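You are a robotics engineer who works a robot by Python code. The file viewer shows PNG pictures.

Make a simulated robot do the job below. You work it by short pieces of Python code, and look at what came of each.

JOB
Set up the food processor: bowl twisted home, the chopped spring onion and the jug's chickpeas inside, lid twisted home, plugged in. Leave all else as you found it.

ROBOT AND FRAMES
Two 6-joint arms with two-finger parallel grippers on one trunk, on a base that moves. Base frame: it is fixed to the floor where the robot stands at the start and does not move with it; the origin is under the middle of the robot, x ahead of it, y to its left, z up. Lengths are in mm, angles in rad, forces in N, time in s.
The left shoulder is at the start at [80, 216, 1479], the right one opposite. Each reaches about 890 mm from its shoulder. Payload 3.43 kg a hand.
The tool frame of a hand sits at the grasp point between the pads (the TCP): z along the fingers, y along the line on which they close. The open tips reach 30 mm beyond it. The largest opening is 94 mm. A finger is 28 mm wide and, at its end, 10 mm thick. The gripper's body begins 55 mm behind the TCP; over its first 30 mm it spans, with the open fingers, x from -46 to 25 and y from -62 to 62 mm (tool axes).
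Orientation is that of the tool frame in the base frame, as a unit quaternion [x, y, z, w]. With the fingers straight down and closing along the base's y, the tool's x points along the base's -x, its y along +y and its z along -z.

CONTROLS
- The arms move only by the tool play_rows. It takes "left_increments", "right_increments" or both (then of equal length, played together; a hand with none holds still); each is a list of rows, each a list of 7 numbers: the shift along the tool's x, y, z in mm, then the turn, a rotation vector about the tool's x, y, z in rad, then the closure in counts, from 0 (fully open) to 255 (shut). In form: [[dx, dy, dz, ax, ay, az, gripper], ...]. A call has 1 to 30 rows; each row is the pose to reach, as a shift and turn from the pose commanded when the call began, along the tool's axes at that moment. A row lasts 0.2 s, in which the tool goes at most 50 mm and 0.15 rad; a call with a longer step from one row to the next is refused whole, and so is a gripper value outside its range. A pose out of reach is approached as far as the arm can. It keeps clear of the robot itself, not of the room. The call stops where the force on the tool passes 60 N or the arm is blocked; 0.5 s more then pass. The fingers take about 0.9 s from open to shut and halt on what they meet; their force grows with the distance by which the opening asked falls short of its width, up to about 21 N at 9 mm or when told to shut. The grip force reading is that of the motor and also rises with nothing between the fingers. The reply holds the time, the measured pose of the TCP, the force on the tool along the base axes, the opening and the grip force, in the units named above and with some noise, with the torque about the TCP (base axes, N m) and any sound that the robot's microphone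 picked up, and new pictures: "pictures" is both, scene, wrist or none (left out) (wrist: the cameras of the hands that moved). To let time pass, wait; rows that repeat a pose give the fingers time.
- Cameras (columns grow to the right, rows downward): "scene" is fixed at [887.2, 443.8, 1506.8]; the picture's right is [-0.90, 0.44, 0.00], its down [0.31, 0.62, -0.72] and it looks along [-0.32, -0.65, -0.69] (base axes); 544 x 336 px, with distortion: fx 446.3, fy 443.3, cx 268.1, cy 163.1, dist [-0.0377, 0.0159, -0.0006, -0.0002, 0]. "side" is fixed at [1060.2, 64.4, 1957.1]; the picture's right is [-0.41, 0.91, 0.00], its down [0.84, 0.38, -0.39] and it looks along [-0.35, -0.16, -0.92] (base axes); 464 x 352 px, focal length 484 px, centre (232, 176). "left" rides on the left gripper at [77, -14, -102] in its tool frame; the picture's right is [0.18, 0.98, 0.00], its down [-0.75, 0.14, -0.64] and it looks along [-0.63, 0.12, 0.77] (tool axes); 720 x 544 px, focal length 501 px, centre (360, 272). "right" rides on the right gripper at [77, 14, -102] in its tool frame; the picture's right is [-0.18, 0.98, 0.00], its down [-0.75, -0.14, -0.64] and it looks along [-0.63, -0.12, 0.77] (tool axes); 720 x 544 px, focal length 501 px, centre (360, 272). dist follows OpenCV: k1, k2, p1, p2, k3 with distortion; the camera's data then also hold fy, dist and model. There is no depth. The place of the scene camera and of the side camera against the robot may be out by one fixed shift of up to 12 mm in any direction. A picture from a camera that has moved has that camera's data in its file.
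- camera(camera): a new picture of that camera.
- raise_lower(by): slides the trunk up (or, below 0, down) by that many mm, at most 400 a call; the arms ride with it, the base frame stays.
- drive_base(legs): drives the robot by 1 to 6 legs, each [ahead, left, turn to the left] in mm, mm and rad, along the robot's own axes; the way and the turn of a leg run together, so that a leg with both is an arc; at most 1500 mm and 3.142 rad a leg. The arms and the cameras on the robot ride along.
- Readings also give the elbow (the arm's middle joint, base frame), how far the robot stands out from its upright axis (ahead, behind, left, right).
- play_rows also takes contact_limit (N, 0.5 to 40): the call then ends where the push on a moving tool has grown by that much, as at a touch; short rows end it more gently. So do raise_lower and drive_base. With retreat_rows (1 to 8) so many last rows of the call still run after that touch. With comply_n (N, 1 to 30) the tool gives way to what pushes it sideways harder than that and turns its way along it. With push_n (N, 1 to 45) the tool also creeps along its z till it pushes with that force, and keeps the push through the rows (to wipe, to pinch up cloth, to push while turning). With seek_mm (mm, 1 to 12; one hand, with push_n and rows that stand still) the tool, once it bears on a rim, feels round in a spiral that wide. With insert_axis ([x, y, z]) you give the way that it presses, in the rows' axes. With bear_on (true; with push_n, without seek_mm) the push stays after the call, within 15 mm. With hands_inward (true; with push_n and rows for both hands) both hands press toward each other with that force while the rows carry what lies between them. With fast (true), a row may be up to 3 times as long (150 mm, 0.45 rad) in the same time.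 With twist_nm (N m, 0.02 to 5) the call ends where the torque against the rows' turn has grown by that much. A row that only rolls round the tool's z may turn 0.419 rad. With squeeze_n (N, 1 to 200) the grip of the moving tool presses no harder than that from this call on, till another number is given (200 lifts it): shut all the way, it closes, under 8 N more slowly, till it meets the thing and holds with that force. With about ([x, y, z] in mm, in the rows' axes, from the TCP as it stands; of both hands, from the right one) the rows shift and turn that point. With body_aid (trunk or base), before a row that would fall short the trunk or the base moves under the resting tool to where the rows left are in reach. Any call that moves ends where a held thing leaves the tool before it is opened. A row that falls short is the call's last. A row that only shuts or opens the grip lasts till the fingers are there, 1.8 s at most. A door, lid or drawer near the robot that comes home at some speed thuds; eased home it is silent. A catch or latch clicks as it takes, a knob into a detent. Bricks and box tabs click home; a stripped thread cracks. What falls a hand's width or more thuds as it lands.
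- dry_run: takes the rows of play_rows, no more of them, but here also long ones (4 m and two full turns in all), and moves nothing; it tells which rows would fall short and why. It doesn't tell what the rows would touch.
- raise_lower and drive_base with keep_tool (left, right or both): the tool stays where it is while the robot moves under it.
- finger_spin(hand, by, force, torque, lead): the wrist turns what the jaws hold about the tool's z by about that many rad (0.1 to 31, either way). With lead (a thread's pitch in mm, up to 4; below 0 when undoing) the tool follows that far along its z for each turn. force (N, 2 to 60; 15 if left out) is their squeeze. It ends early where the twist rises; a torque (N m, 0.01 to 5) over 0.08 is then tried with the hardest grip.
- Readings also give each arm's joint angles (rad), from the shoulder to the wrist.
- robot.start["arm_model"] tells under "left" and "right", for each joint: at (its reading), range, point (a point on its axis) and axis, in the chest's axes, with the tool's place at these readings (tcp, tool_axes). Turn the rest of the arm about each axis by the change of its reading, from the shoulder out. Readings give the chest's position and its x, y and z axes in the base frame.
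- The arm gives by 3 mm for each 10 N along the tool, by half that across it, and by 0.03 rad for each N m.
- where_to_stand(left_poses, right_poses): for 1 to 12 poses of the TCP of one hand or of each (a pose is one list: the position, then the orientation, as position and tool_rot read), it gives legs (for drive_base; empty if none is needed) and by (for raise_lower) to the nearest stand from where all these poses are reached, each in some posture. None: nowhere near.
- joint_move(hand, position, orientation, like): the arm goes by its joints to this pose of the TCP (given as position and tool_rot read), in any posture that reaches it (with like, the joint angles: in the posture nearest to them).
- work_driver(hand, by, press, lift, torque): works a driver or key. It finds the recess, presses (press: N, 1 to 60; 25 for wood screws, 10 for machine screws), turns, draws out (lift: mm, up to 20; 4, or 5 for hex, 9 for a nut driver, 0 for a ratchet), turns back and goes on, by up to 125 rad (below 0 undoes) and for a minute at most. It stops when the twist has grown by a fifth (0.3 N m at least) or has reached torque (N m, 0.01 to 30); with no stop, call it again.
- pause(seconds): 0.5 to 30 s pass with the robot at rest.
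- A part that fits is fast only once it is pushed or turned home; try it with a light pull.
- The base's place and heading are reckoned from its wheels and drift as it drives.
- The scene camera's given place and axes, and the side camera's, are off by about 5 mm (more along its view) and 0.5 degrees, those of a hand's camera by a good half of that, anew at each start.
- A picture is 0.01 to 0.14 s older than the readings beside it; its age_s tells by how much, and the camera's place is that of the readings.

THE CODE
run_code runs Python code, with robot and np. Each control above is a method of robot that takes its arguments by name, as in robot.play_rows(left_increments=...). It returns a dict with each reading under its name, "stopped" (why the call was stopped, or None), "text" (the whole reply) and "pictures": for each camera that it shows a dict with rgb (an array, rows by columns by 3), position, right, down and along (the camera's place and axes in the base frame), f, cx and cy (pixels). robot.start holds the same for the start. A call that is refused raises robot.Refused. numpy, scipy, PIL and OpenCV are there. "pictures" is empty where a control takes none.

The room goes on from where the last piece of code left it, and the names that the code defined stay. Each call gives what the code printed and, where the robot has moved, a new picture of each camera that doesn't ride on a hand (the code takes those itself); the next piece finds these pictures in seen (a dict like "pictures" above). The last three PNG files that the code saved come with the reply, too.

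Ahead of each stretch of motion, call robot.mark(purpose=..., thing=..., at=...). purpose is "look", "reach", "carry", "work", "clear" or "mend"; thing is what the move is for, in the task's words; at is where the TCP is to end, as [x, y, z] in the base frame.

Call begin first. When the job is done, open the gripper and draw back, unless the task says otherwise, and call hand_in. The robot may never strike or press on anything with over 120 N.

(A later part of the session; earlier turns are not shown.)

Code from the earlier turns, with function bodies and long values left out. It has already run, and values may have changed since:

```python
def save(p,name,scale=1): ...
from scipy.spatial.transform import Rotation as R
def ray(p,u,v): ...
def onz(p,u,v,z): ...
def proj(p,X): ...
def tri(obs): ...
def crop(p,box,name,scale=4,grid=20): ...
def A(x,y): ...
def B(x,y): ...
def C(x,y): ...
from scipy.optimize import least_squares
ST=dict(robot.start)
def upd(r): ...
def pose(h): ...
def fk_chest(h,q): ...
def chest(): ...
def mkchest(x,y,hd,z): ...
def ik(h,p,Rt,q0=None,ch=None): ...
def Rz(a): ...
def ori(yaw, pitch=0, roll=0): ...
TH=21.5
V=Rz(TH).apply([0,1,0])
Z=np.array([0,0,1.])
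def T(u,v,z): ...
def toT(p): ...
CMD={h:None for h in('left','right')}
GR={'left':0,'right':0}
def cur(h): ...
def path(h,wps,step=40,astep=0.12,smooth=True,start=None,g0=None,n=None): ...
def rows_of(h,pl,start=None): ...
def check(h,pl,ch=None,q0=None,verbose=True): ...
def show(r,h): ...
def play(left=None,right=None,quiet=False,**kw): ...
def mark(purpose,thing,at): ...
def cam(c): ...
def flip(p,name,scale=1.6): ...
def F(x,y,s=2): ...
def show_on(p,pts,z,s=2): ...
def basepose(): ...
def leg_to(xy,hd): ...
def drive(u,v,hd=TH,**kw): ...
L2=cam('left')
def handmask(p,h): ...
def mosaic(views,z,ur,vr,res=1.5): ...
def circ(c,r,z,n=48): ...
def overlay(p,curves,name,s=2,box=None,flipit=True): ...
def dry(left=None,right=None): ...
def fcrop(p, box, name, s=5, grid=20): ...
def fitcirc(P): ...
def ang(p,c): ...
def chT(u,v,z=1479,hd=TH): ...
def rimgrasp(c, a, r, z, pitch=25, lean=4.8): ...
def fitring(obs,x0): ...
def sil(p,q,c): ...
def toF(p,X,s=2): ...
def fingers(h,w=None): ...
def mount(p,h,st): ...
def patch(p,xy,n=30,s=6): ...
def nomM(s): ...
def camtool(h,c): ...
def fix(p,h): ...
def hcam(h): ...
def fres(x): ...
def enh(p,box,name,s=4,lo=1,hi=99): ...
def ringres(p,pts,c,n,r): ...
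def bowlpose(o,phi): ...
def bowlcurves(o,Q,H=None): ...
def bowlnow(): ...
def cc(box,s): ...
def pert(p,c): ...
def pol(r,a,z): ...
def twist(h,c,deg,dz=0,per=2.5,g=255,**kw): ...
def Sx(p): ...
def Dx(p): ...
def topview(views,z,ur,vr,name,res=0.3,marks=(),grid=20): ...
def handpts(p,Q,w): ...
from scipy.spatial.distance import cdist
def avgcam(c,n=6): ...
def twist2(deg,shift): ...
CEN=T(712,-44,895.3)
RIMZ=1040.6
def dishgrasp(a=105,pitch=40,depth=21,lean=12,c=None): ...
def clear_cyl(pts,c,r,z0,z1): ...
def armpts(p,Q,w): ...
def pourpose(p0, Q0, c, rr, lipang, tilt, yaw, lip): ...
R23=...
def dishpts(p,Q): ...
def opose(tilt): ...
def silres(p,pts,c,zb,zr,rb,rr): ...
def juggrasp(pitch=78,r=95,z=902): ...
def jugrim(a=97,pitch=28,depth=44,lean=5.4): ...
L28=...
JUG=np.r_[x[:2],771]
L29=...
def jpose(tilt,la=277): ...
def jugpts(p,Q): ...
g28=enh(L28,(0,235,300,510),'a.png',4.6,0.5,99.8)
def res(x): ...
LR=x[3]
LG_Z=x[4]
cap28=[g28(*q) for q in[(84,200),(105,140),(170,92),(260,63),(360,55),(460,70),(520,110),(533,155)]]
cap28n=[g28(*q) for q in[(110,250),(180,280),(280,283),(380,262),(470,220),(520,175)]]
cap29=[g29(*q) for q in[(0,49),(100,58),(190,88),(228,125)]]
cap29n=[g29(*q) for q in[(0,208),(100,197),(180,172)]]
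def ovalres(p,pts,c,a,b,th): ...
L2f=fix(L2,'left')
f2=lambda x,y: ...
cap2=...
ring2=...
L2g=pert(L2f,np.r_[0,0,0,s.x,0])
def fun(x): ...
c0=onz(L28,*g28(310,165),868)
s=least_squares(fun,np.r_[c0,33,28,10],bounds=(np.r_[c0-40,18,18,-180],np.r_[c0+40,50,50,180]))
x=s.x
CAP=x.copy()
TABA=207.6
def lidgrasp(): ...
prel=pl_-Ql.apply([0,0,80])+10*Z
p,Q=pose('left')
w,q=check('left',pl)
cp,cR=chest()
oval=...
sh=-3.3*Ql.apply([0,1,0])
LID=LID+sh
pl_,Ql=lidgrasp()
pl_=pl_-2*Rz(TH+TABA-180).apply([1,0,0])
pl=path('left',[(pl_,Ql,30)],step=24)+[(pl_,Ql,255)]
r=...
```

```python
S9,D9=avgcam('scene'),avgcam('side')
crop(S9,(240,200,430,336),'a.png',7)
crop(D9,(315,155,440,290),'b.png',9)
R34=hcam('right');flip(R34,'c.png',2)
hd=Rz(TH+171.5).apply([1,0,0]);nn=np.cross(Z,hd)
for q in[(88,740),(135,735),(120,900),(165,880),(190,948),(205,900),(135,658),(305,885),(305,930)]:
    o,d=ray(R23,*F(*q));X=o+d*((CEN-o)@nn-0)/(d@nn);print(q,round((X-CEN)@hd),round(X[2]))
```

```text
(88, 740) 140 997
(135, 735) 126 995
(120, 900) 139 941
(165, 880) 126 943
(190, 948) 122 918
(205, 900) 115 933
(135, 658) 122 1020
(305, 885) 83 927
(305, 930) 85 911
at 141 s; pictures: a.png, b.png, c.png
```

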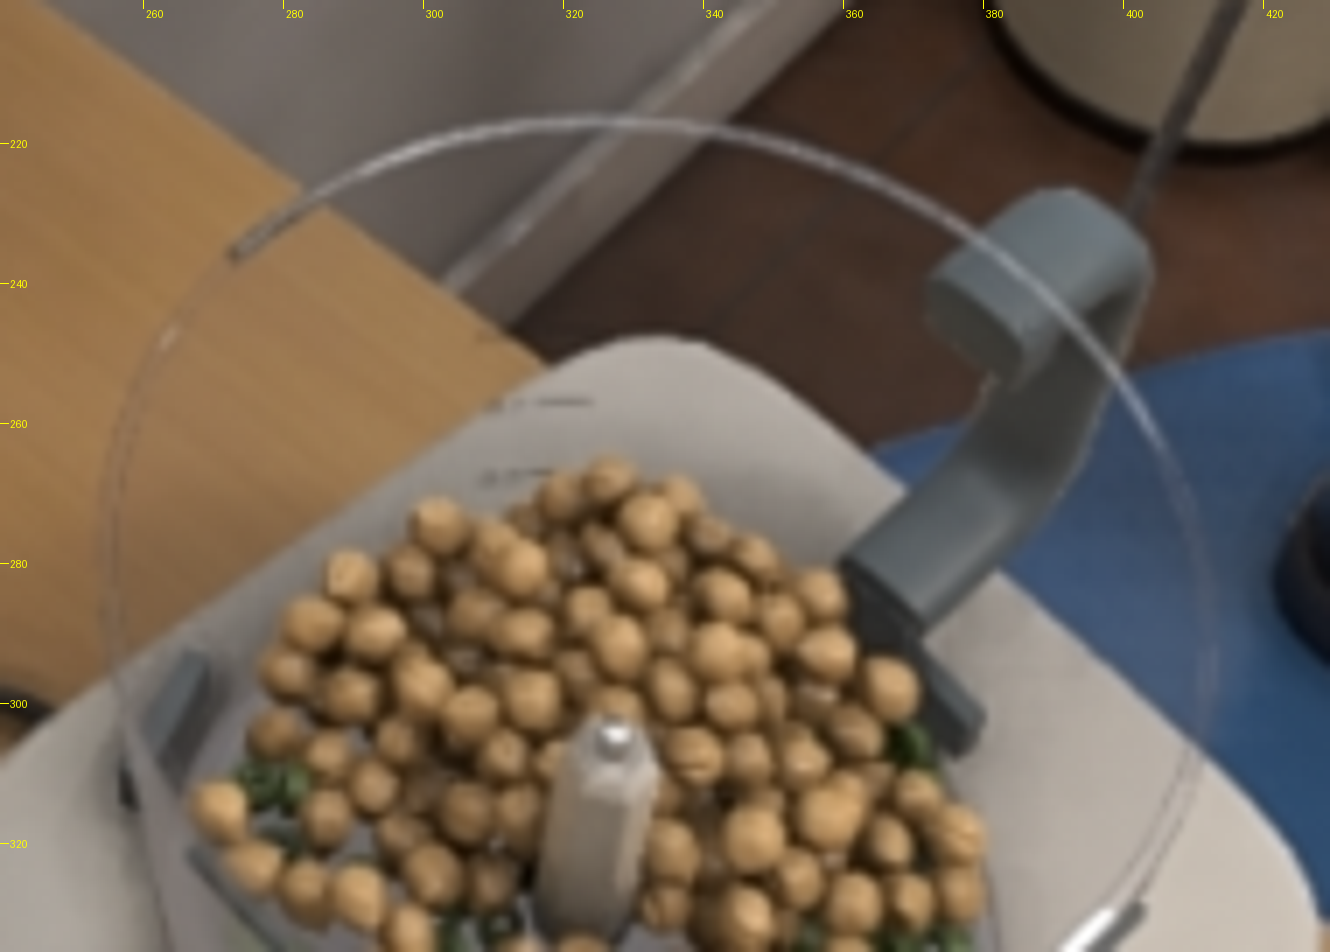

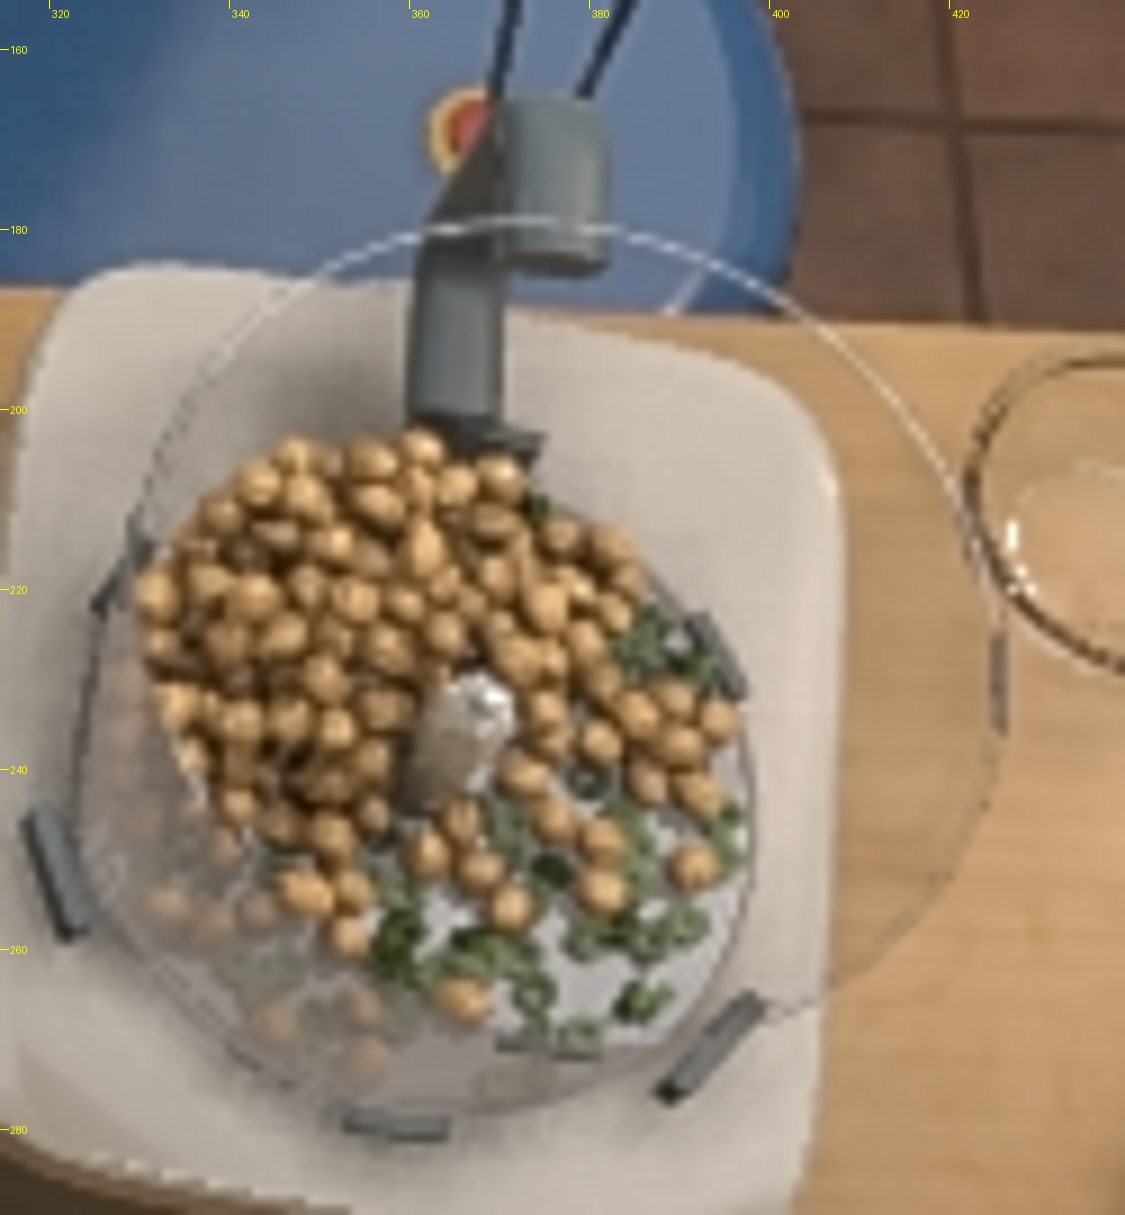

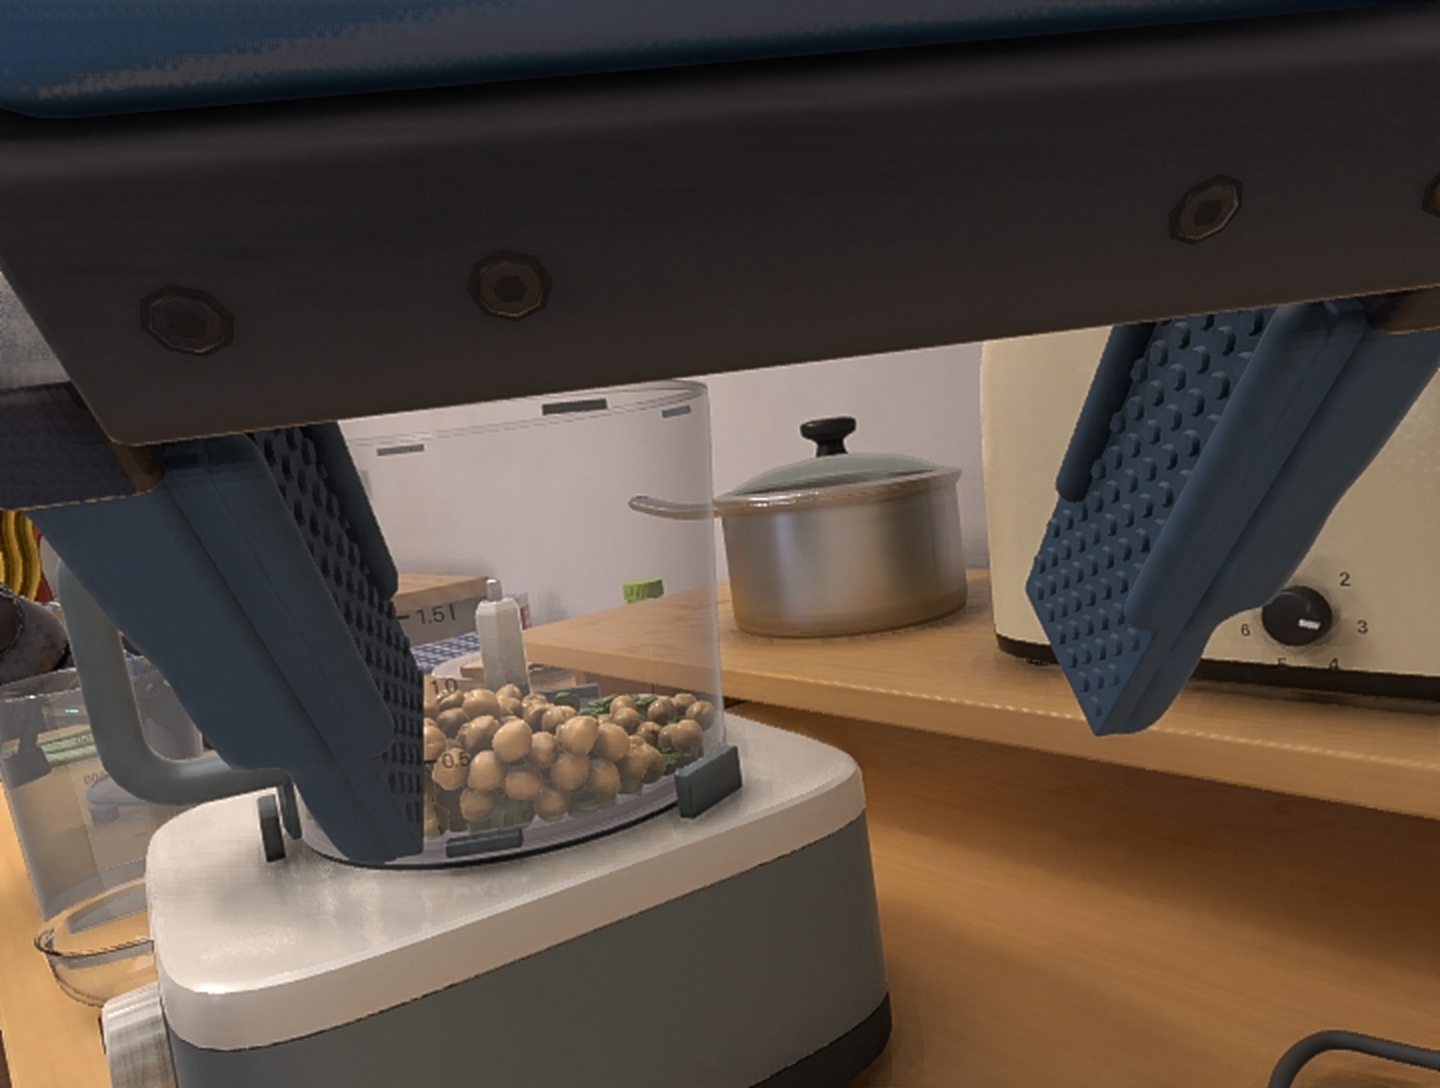

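```python
s9=cc((240,200),7);d9=cc((315,155),9)
rimS=[s9(*q) for q in[(108,530),(135,400),(200,290),(350,175),(480,133),(600,121),(740,138),(880,185),(1020,275),(1130,400),(1195,550),(1208,680),(1180,800),(1110,912)]]
rimD=[d9(*q) for q in[(170,440),(250,335),(350,258),(450,226),(530,219),(650,240),(770,295),(880,390),(960,505),(1000,650),(985,810),(930,905),(830,990),(760,1025),(200,800),(165,725)]]
def res(x):
    c=x[:3];out=ringres(Sx(S9),rimS,c,Z,x[3])+ringres(Dx(D9),rimD,c,Z,x[3])
    P=lambda p,X,q:list(proj(p,X)[0]-np.array(q))
    LG=lambda a:c+pol(x[5],TH+x[4]+a,x[6])
    out+=P(R34,LG(90),F(575,407))+P(R34,LG(180),F(676,412))+P(R34,LG(270),F(400,450))+P(Sx(S9),LG(90),s9(268,230))+P(Dx(D9),LG(270),d9(999,685))+P(Dx(D9),LG(180),d9(548,1049))
    return np.array(out)
s=least_squares(res,np.r_[CEN[:2],RIMZ,93.4,171,96,-5],loss='soft_l1');x=s.x;print(toT(x[:3]),x[3:].round(1),s.fun.round(1))
CEN=np.r_[x[:2],895.3];RIMZ=x[2];PHI=x[4]
Qlid=Rz(TH+TABA);olid=np.r_[LID[:2],771.5]
GL=(Qlid.inv().apply(pl_-olid),Qlid.inv()*Ql)
def lidpose(o,phi):
    Q=Rz(TH+phi);return np.array(o)+Q.apply(GL[0]),Q*GL[1]
def handlepose(pitch,dyaw,z=968):
    return np.r_[CEN[:2],z]+Rz(TH+PHI).apply([136,0,0]),ori(TH+PHI-180+dyaw,pitch)
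for pitch,dy in((90,0),(80,0),(80,15),(90,20)):
    ph_,Qh_=handlepose(pitch,dy);q,e=ik('right',ph_,Qh_,np.array([-0.8,-0.3,0,1.7,1.0,-0.9,-1.3]));cp,cR=chest()
    d=[round(cdist(armpts(*lidpose(np.r_[CEN[:2],RIMZ-14],a),57),armpts(ph_,Qh_,24)).min()) for a in(200,185,170)]
    print(pitch,dy,q.round(2),round(e,1),d,'elbow',toT(cp+cR@fk_chest('right',q)[2][3]),'wrist',toT(cp+cR@fk_chest('right',q)[2][5]))
for a,z in((200,RIMZ+25),(200,RIMZ-14),(170,RIMZ-14),(150,RIMZ-14),(230,RIMZ-14)):
    q,e=ik('left',*lidpose(np.r_[CEN[:2],z],a),np.array([-0.8,0.2,0,2,-0.8,-1.5,0.8]));print(a,q.round(2),round(e,1))
```

```text
[ 715.1  -45.3 1040. ] [ 93.3 174.6  95.4  -6. ] [-0.   0.2  0.5  0.4  0.   0.  -0.3 -0.2 -0.3 -0.4 -0.5 -0.1 -0.1 -0.2 -0.2 -0.8  0.   0.3  0.5  0.2  0.1 -0.2  0.1  0.3  0.8  0.6  0.2  0.4 -0.3 -0.2 -0.5  0.1 -0.   0.1 -0.6  0.2  0.5  0.4 -0.1
 -0.1  0.1  0.9]
90 0 [-0.99 -0.32  0.    1.6   1.42  1.12 -1.25] 0.0 [57, 73, 75] elbow [ 216.9 -260.5 1094.3] wrist [375.6 -13.3 968. ]
80 0 [-0.98 -0.35  0.    1.74  1.67  1.06 -1.46] 0.0 [44, 61, 62] elbow [ 210.2 -268.9 1096.8] wrist [ 378.7  -13.6 1003.6]
80 15 [-0.81 -0.45  0.    1.81  1.57  0.63 -1.44] 0.0 [48, 60, 68] elbow [ 173.2 -286.  1107.9] wrist [ 380.7  -66.3 1003.6]
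90 20 [-0.73 -0.44  0.    1.68  1.01  0.58 -0.93] 0.0 [62, 71, 79] elbow [ 168.1 -277.6 1107.1] wrist [381.4 -84.3 968. ]
200 [-0.8   0.25  0.    1.92 -0.77 -1.67  0.85] 0.0
200 [-0.8   0.2   0.    1.85 -0.77 -1.59  0.94] 0.0
170 [-0.59  0.1   0.    1.99 -0.33 -1.27  0.37] 0.0
150 [-0.43  0.12  0.    1.96  0.08 -1.21 -0.09] 0.0
230 [-0.88  0.42  0.    1.53 -0.94 -1.94  1.38] 0.0
at 141 s; pictures: none, as the robot has not moved
```

```python
ENT=PHI+28
phv,Qhv=lidpose(np.r_[CEN[:2],RIMZ+22],ENT)
def lidpts(p,Q):
    pts=np.vstack([circ(LID,LR+1,771,36),circ(LID,60,788,12),[LID+Rz(TH+TABA).apply([118,0,0])]])
    return p+(Q*Ql.inv()).apply(pts-pl_)
wps=[(pl_+T(-5,-3,70),Ql,255),(T(690,520,1040),Ql,255),(T(690,200,1145),Qhv,255),(phv+T(0,45,14),Qhv,255),(phv,Qhv,255)]
pl=path('left',wps,step=40)
check('left',pl);r=dry(left=pl)
print([round(clear_cyl(lidpts(p,Q),JUG,75,770,925)) for p,Q,g in pl],[round(clear_cyl(lidpts(p,Q),CEN,98,770,RIMZ)) for p,Q,g in pl])
if 'every row' in r['text']:
    mark('carry','lid',phv)
    r=play(left=pl)
    L35=hcam('left');S10,D10=avgcam('scene',4),avgcam('side',4)
    def lidnow():
        p,Q=pose('left');Qb=Q*GL[1].inv();return p-Qb.apply(GL[0]),Qb
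    o,Qb=lidnow();cv=[o+Qb.apply(circ([0,0],LR+0.8,16,100)),circ(CEN,93.3,RIMZ,100)]
    overlay(L35,cv,'a.png',2);overlay(Sx(S10),cv,'b.png',6,box=(230,170,460,336),flipit=False);overlay(Dx(D10),cv,'c.png',8,box=(310,150,460,290),flipit=False)
```

```text
left n 22 ik worst 0.0 jump 0.21 end [-0.81  0.26  0.    1.9  -0.8  -1.69  0.9 ] min [-0.81 -0.08  0.    0.86 -0.8  -1.7  -0.8 ] max [ 0.81  0.36  0.    2.29  0.62 -0.45  0.9 ]
DRY: every row is in reach
[92, 88, 76, 56, 35, 23, 46, 64, 77, 89, 101, 113, 125, 137, 149, 162, 174, 189, 210, 234, 255, 264] [437, 434, 422, 401, 377, 353, 327, 294, 257, 221, 184, 147, 110, 76, 49, 42, 43, 40, 38, 34, 26, 22]
left t 150.5 stop: None | pos [ 641.3  250.8 1119.7] T [ 688.6   -1.7 1119.7] z [ 0.549  0.536 -0.641] y [-0.696  0.718  0.005] F [0.1, 0.0, -1.2] M [0.02, 0.03, -0.03] w 56.1 g 21.4 q [-0.812, 0.255, 0.0, 1.887, -0.805, -1.684, 0.904]
   left joints allow a turn about the tool's z of [3.84, -2.094]
  text: ["left joints allow a turn about the tool's z of: [3.84, -2.094]"]
at 151 s; pictures: scene, side, a.png, b.png, c.png
```

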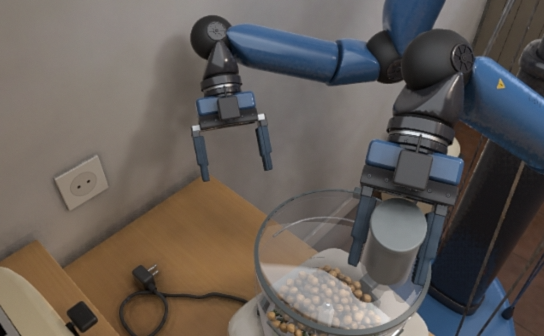

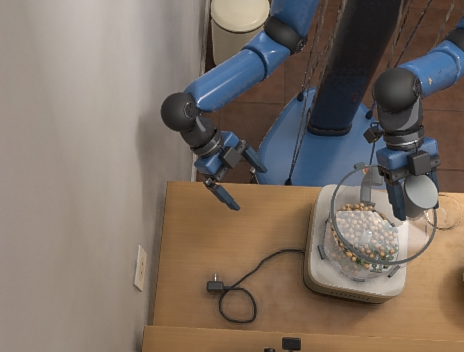

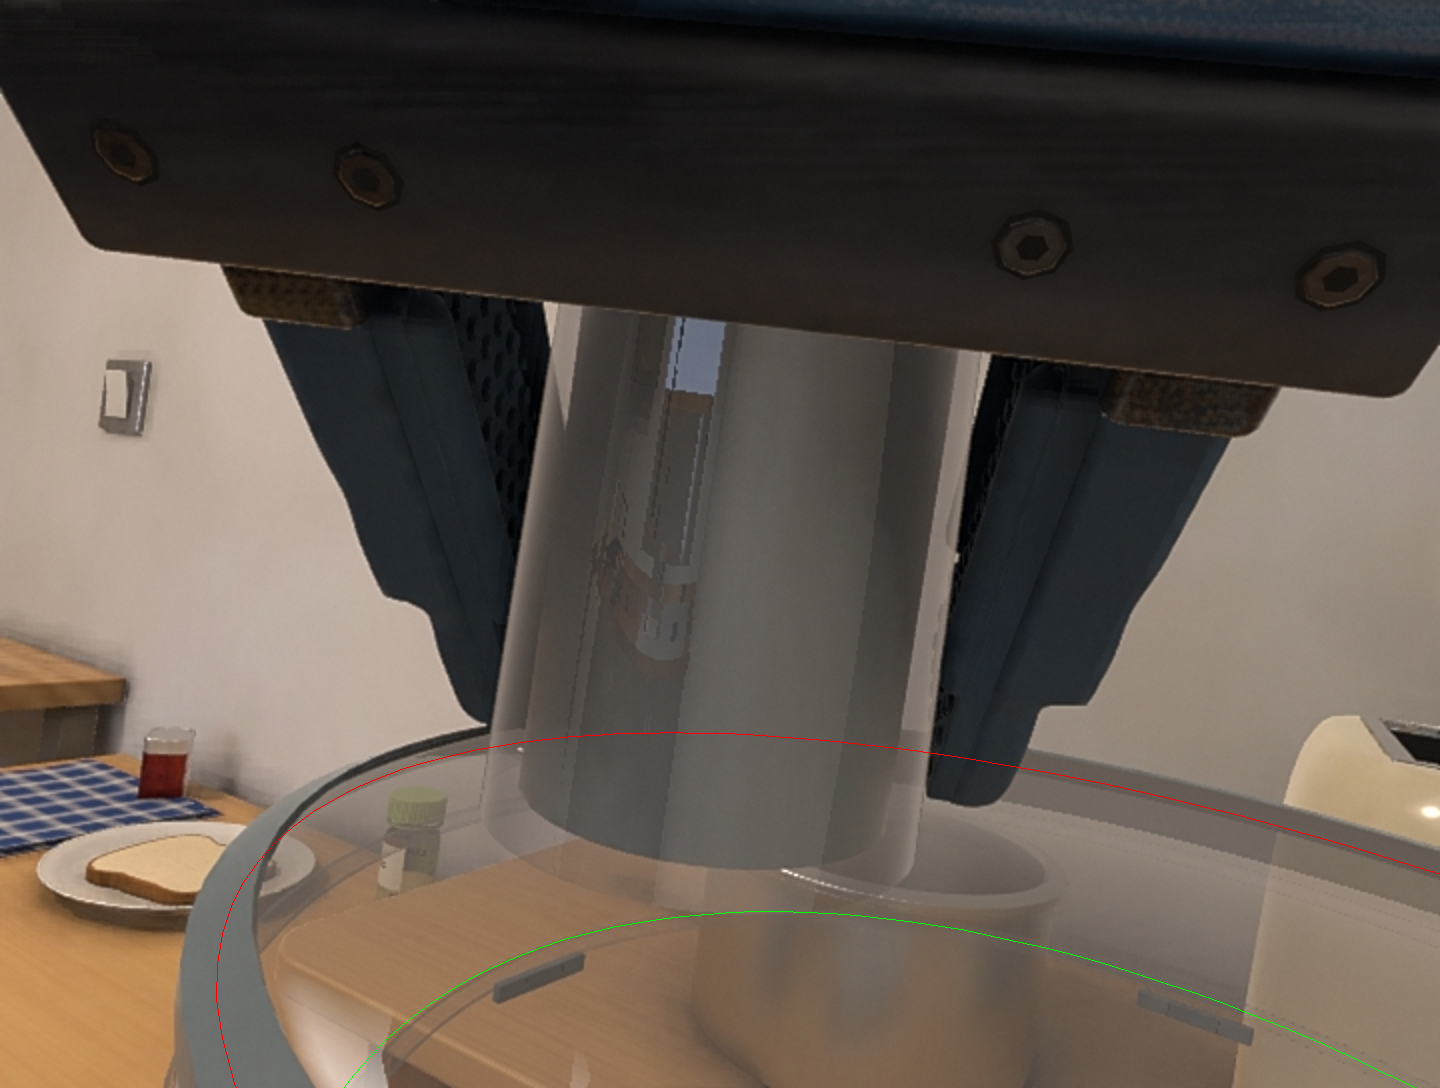

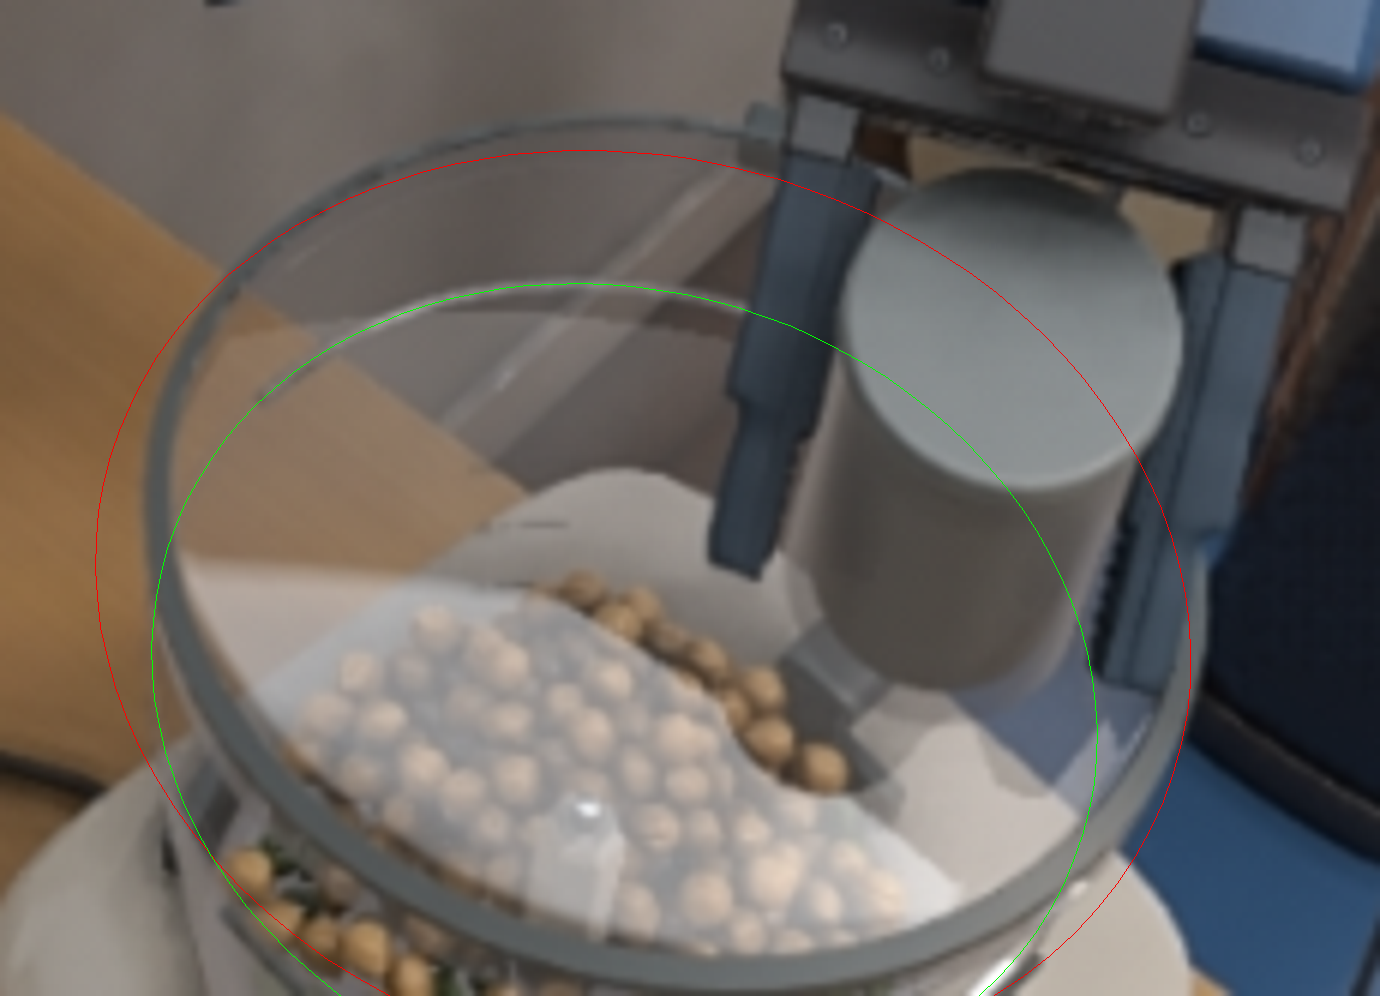

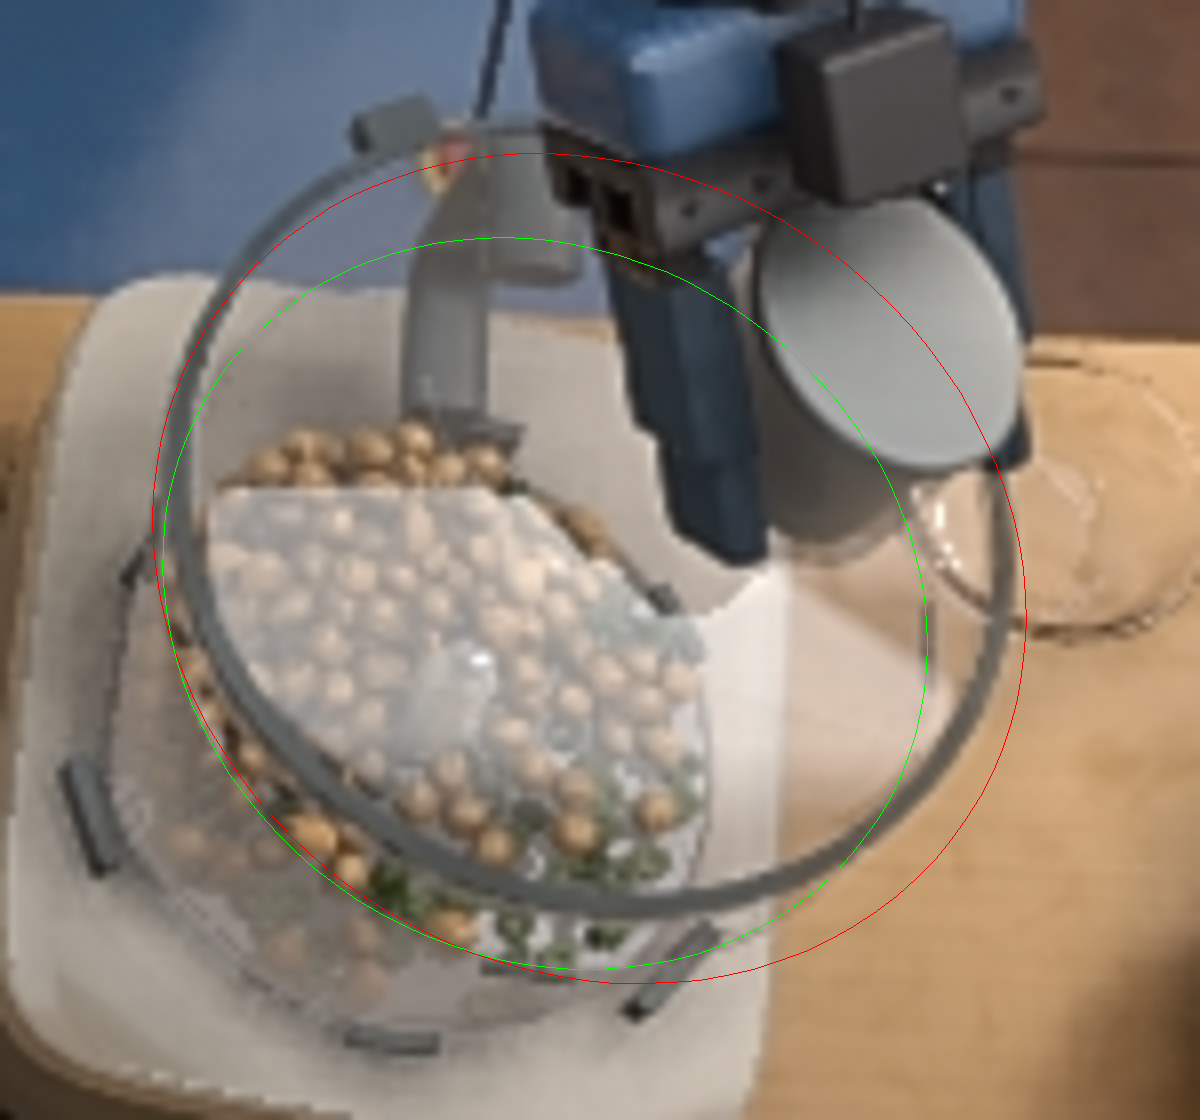

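```python
s10=cc((230,170),6);d10=cc((310,150),8)
ringS=[s10(*q) for q in[(144,490),(160,380),(230,275),(370,168),(500,124),(620,114),(730,124),(165,620),(230,745),(340,862),(500,955),(700,993),(880,975),(1040,905),(1140,800),(1195,680)]]
ringD=[d10(*q) for q in[(162,470),(180,360),(230,265),(320,178),(500,120),(175,610),(235,730),(330,820),(470,892),(630,919),(780,900),(900,830),(985,720),(1018,590)]]
ringL=[F(*q) for q in[(180,990),(186,920),(225,850),(300,787),(400,745),(480,725),(1030,750),(1150,773),(1300,808),(1440,850)]]
def res(x):
    n=R.from_rotvec(np.r_[x[4:6],0]).apply(Z)
    return np.array(ringres(Sx(S10),ringS,x[:3],n,x[3])+ringres(Dx(D10),ringD,x[:3],n,x[3]))
o,Qb=lidnow()
s=least_squares(res,np.r_[o+16*Z,99,0,0],loss='soft_l1');x=s.x;print(toT(x[:3]),x[3].round(1),np.degrees(toT(np.r_[x[4:6],0]*1000)/1000).round(2),s.fun.round(1))
print('pred',toT(o+16*Z))
XL=x.copy();n=R.from_rotvec(np.r_[x[4:6],0]).apply(Z)
print('left cam res',np.round(ringres(L35,ringL,x[:3],n,x[3]),1))
print('tab',ang(onz(Dx(D10),*d10(393,120),x[2]-2),x[:3]))
overlay(Sx(S10),fingers('left'),'a.png',6,box=(330,170,460,300),flipit=False);overlay(Dx(D10),fingers('left'),'b.png',8,box=(370,160,460,240),flipit=False)
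R35=hcam('right');overlay(R35,[x[:3]+R.from_rotvec(np.r_[x[4:6],0]).apply(circ([0,0],x[3],-14,100)),circ(CEN,93.3,RIMZ,100)],'c.png',2)
```

```text
[ 706.2  -46.5 1081.6] 99.9 [0.75 0.26 0.  ] [-0.4  0.8 -0.3 -0.   0.2  0.   0.  -1.  -1.1 -0.3  0.6  0.1  0.   0.3 -0.5 -0.3 -0.1 -0.1 -0.2  0.  -0.3  1.2  1.6  0.8 -0.  -0.5  0.2  0.3  0.5  0.4]
pred [ 716.4  -45.1 1076. ]
left cam res [-10.  -10.2 -10.9  -7.9  -4.5  -1.7   2.4   3.2   3.9   3.3]
tab (-158.2, 105.8)
at 155 s; pictures: a.png, b.png, c.png
```

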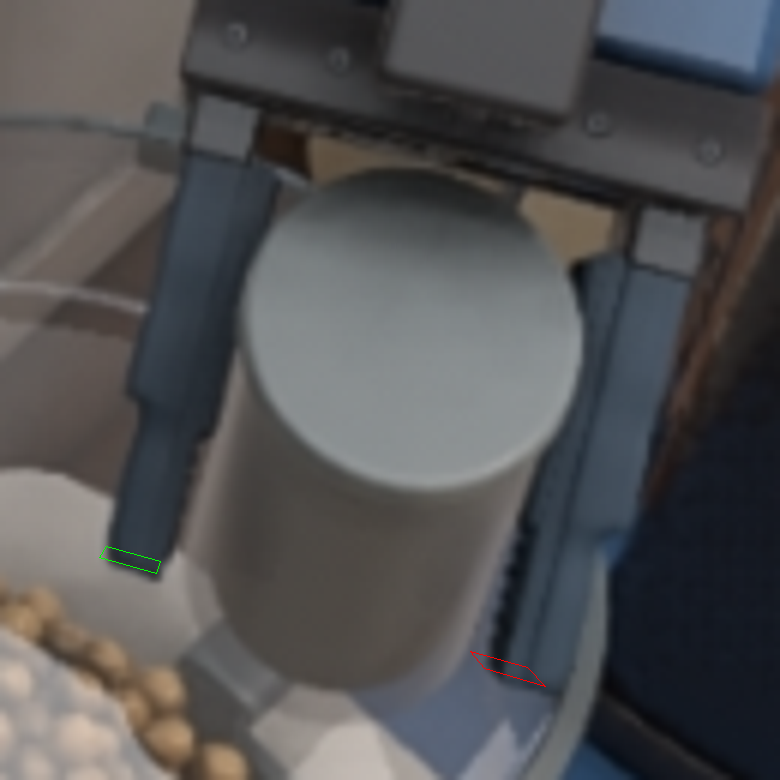

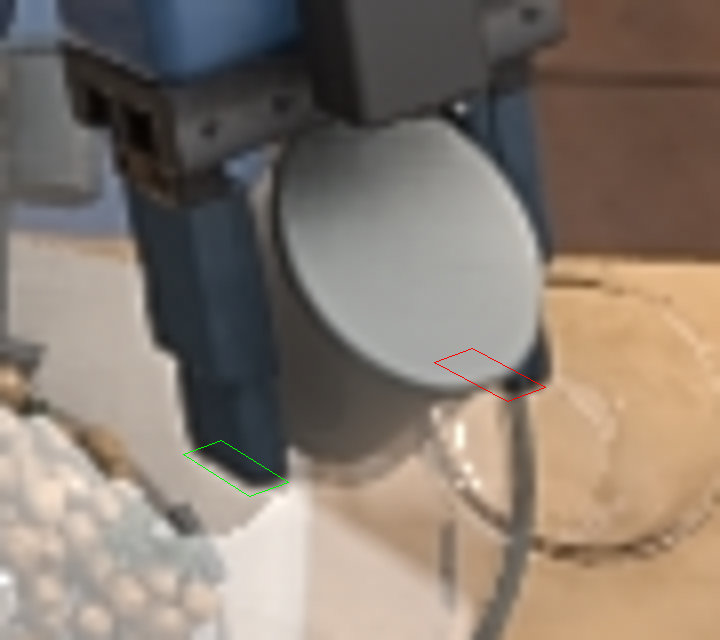

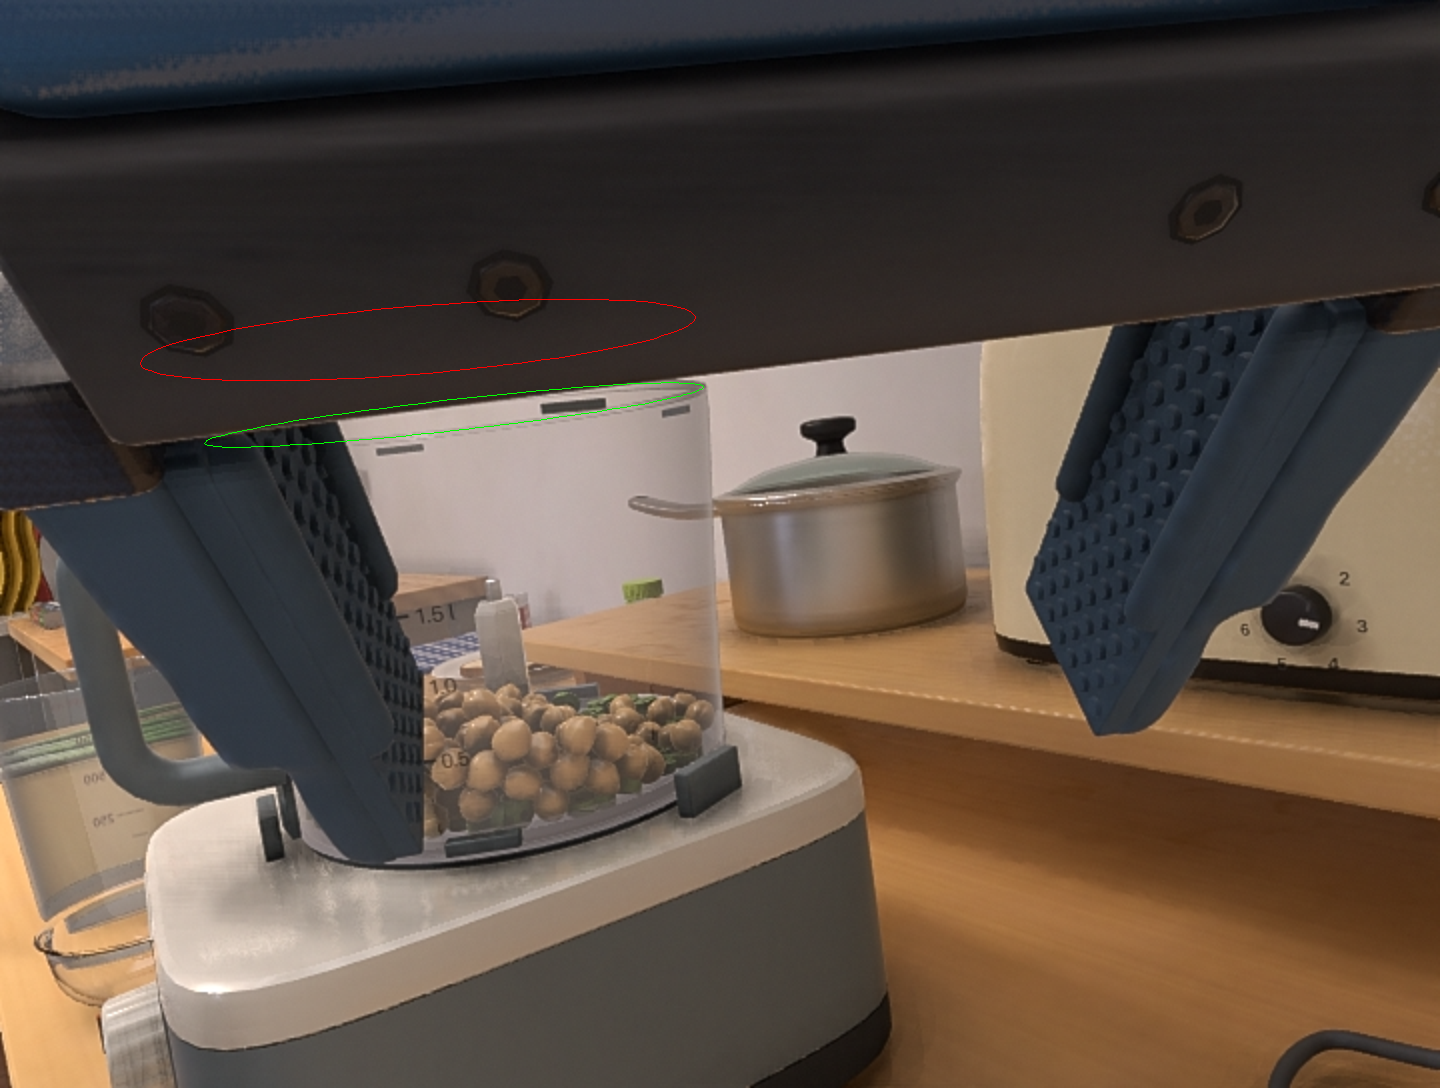

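```python
print(XL, CEN, RIMZ, PHI)
print(toT(XL[:3]), toT(CEN))
print(pose('left'), CMD['left'], GR)
print(GL)
```

```text
[ 674.13776992  215.5693641  1081.56726206   99.89464383    0.01052622    0.00901615] [681.92809084 219.91729507 895.3       ] 1039.990302030171 174.61392847724468
[ 706.2  -46.5 1081.6] [715.1 -45.3 895.3]
(array([ 641.3,  250.8, 1119.7]), Rotation.from_matrix(array([[-0.46288693, -0.69567026,  0.54934377],
                            [-0.44324902,  0.71834586,  0.53619916],
                            [-0.76763663,  0.0047035 , -0.64086807]]))) (array([ 640.00101639,  250.38492325, 1121.49030203]), Rotation.from_matrix(array([[-0.46149393, -0.69608735,  0.54998705],
                            [-0.44743632,  0.7179571 ,  0.53323385],
                            [-0.76604444, -0.        , -0.64278761]]))) {'left': 255, 'right': 0}
(array([  8.89371026, -51.05935621,  59.5       ]), Rotation.from_matrix(array([[ 0.64278761,  0.        , -0.76604444],
                            [ 0.        , -1.        , -0.        ],
                            [-0.76604444,  0.        , -0.64278761]])))
at 155 s; pictures: none, as the robot has not moved
```

```python
ps=Sx(avgcam('scene',4));pd=Dx(avgcam('side',4));pl_=hcam('left');pr_=hcam('right')
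ring=circ(XL[:3],XL[3],XL[2]);rim=circ(CEN,93.3,RIMZ)
c=proj(ps,np.array([XL[:3]]))[0];print(c)
overlay(ps,[ring,rim],'a.png',s=4,box=(int(c[0]-130),int(max(0,c[1]-90)),int(c[0]+130),int(c[1]+130)),flipit=False)
overlay(pl_,[ring,rim],'b.png',s=1.6)
overlay(pr_,[ring,rim],'c.png',s=1.6)
```

```text
[340.50948963 251.60221959]
at 160 s; pictures: a.png, b.png, c.png
```

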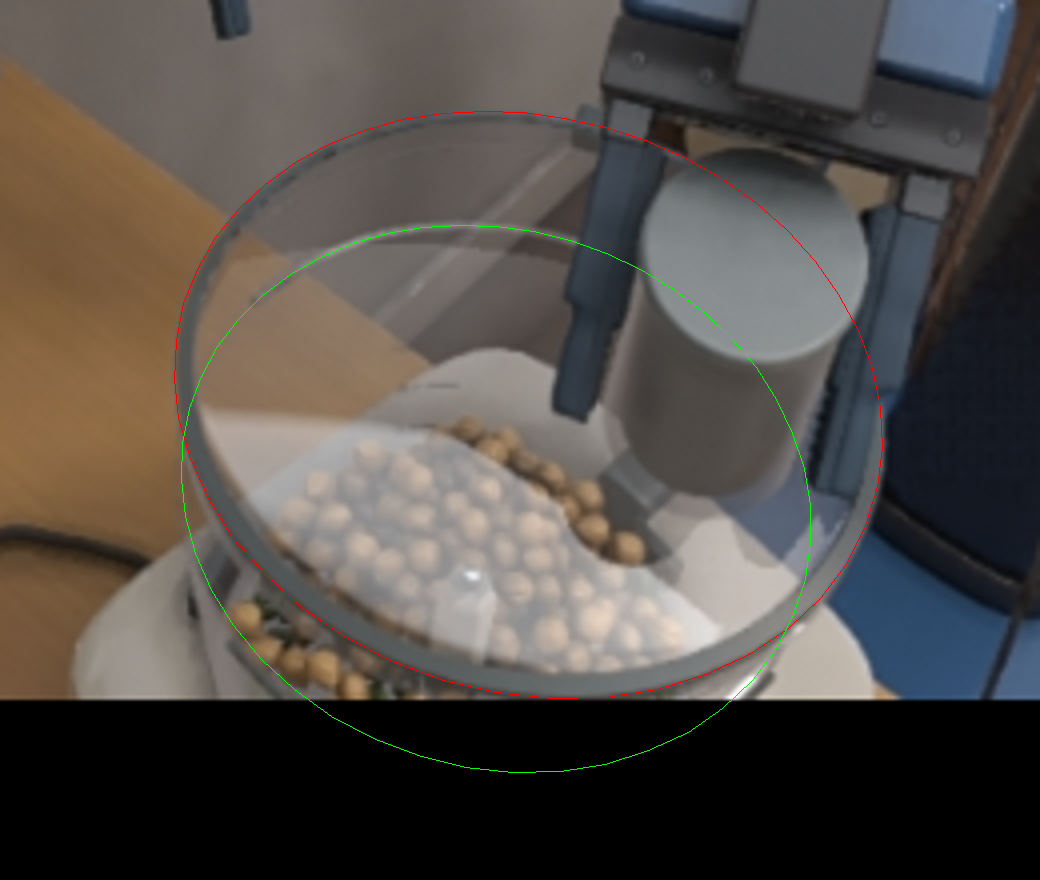

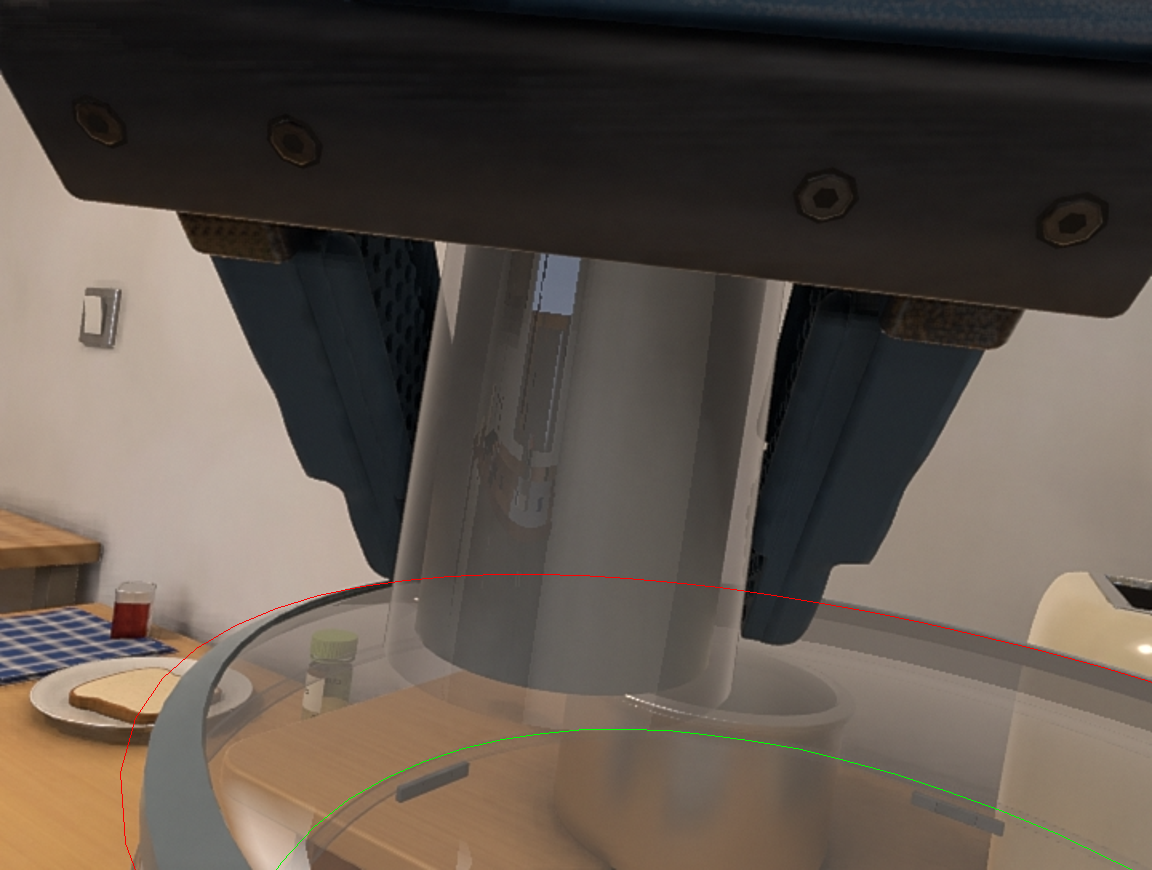

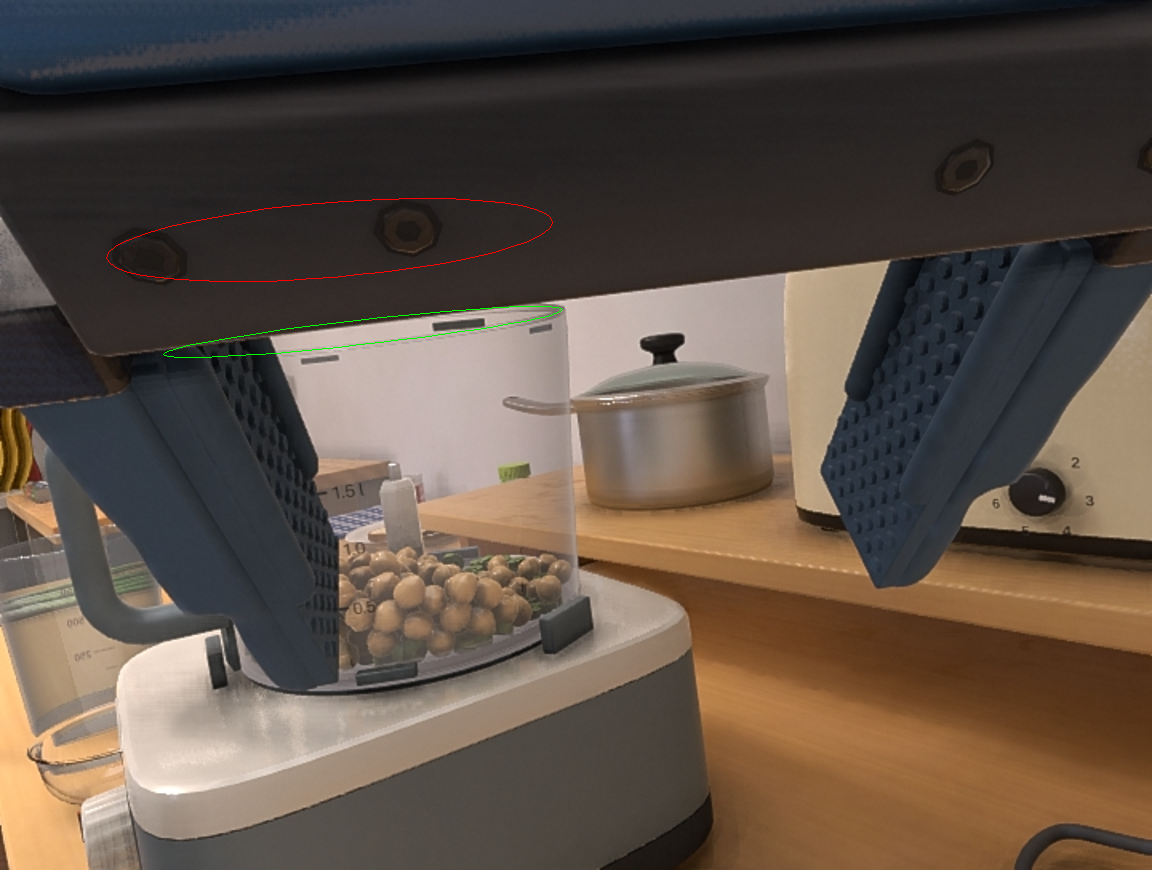

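```python
p,Q=pose('left')
# lid body frame: ring centre + tilt
Qt=R.from_rotvec([XL[4],XL[5],0])
print('normal',Qt.apply(Z), 'old lidnow',toT(lidnow()[0]),lidnow()[1].apply(Z))
ring_in_tool=Q.inv().apply(XL[:3]-p); n_in_tool=Q.inv().apply(Qt.apply(Z))
print(ring_in_tool,n_in_tool)
pc,Qc=CMD['left']
print('meas-cmd',toT(p-pc),np.degrees((Q*Qc.inv()).as_rotvec()))
```

```text
normal [ 0.00901586 -0.01052588  0.99990396] old lidnow [ 716.4  -45.1 1060. ] [ 0.0014806  -0.00511373  0.99998583]
[ 29.6878565  -48.33139857  23.58664093] [-0.76707064 -0.00913024 -0.64149768]
meas-cmd [ 1.4 -0.1 -1.8] [ 0.29297226  0.08491662 -0.0329984 ]
at 160 s; pictures: none, as the robot has not moved
```

```python
def ringnow():
    p,Q=pose('left');return p+Q.apply(ring_in_tool),Q.apply(n_in_tool)
tgt=np.r_[CEN[:2],1062.]-0.8*V
Qfix=Qt.inv()
Qm=Qfix*Q; pm=tgt-Qm.apply(ring_in_tool)   # wanted measured pose
Qn=Qfix*Qc; pn=pm-(p-pc)
pl=path('left',[(pc+(pn-pc)*np.array([.8,.8,.35]),Qn,255),(pn,Qn,255)],step=8,astep=0.05)
print(len(pl),toT(pn));print(dry(left=pl))
mark('carry','lid',pn-Z*20)
r=play(left=pl)
print(toT(ringnow()[0]),ringnow()[1])
ps=Sx(avgcam('scene',3));pd=Dx(avgcam('side',3));pl_=hcam('left');pr_=hcam('right')
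rc=ringnow()[0]
ring=circ(rc,XL[3],rc[2]);rim=circ(CEN,93.3,RIMZ)
c=proj(pd,np.array([rc]))[0];print(c)
overlay(pd,[ring,rim],'a.png',s=5,box=(int(c[0]-100),int(max(0,c[1]-90)),int(c[0]+100),int(c[1]+90)),flipit=False)
overlay(pl_,[ring,rim],'b.png',s=1.6)
overlay(pr_,[ring,rim],'c.png',s=3.5,box=(60,130,400,300))
```

```text
5 [ 695.9   -0.7 1101.3]
DRY: every row is in reach
{'stopped': None, 'text': 'every row is in reach', 'every row is in reach': '', 'pictures': {}}
left t 165.3 stop: None | pos [ 647.1  252.7 1099.6] T [ 694.7   -2.  1099.6] z [ 0.554  0.528 -0.644] y [-0.697  0.717 -0.011] F [-0.5, -0.4, -2.1] M [0.05, 0.06, 0.04] w 56.1 g 20.8 q [-0.792, 0.241, 0.0, 1.841, -0.784, -1.627, 0.949]
   left joints allow a turn about the tool's z of [3.84, -1.92]
  text: ["left joints allow a turn about the tool's z of: [3.84, -1.92]"]
[ 712.5  -47.4 1062.2] [0.00052301 0.00337856 0.99999416]
[379.48967771 218.52645589]
at 166 s; pictures: scene, side, a.png, b.png, c.png
```

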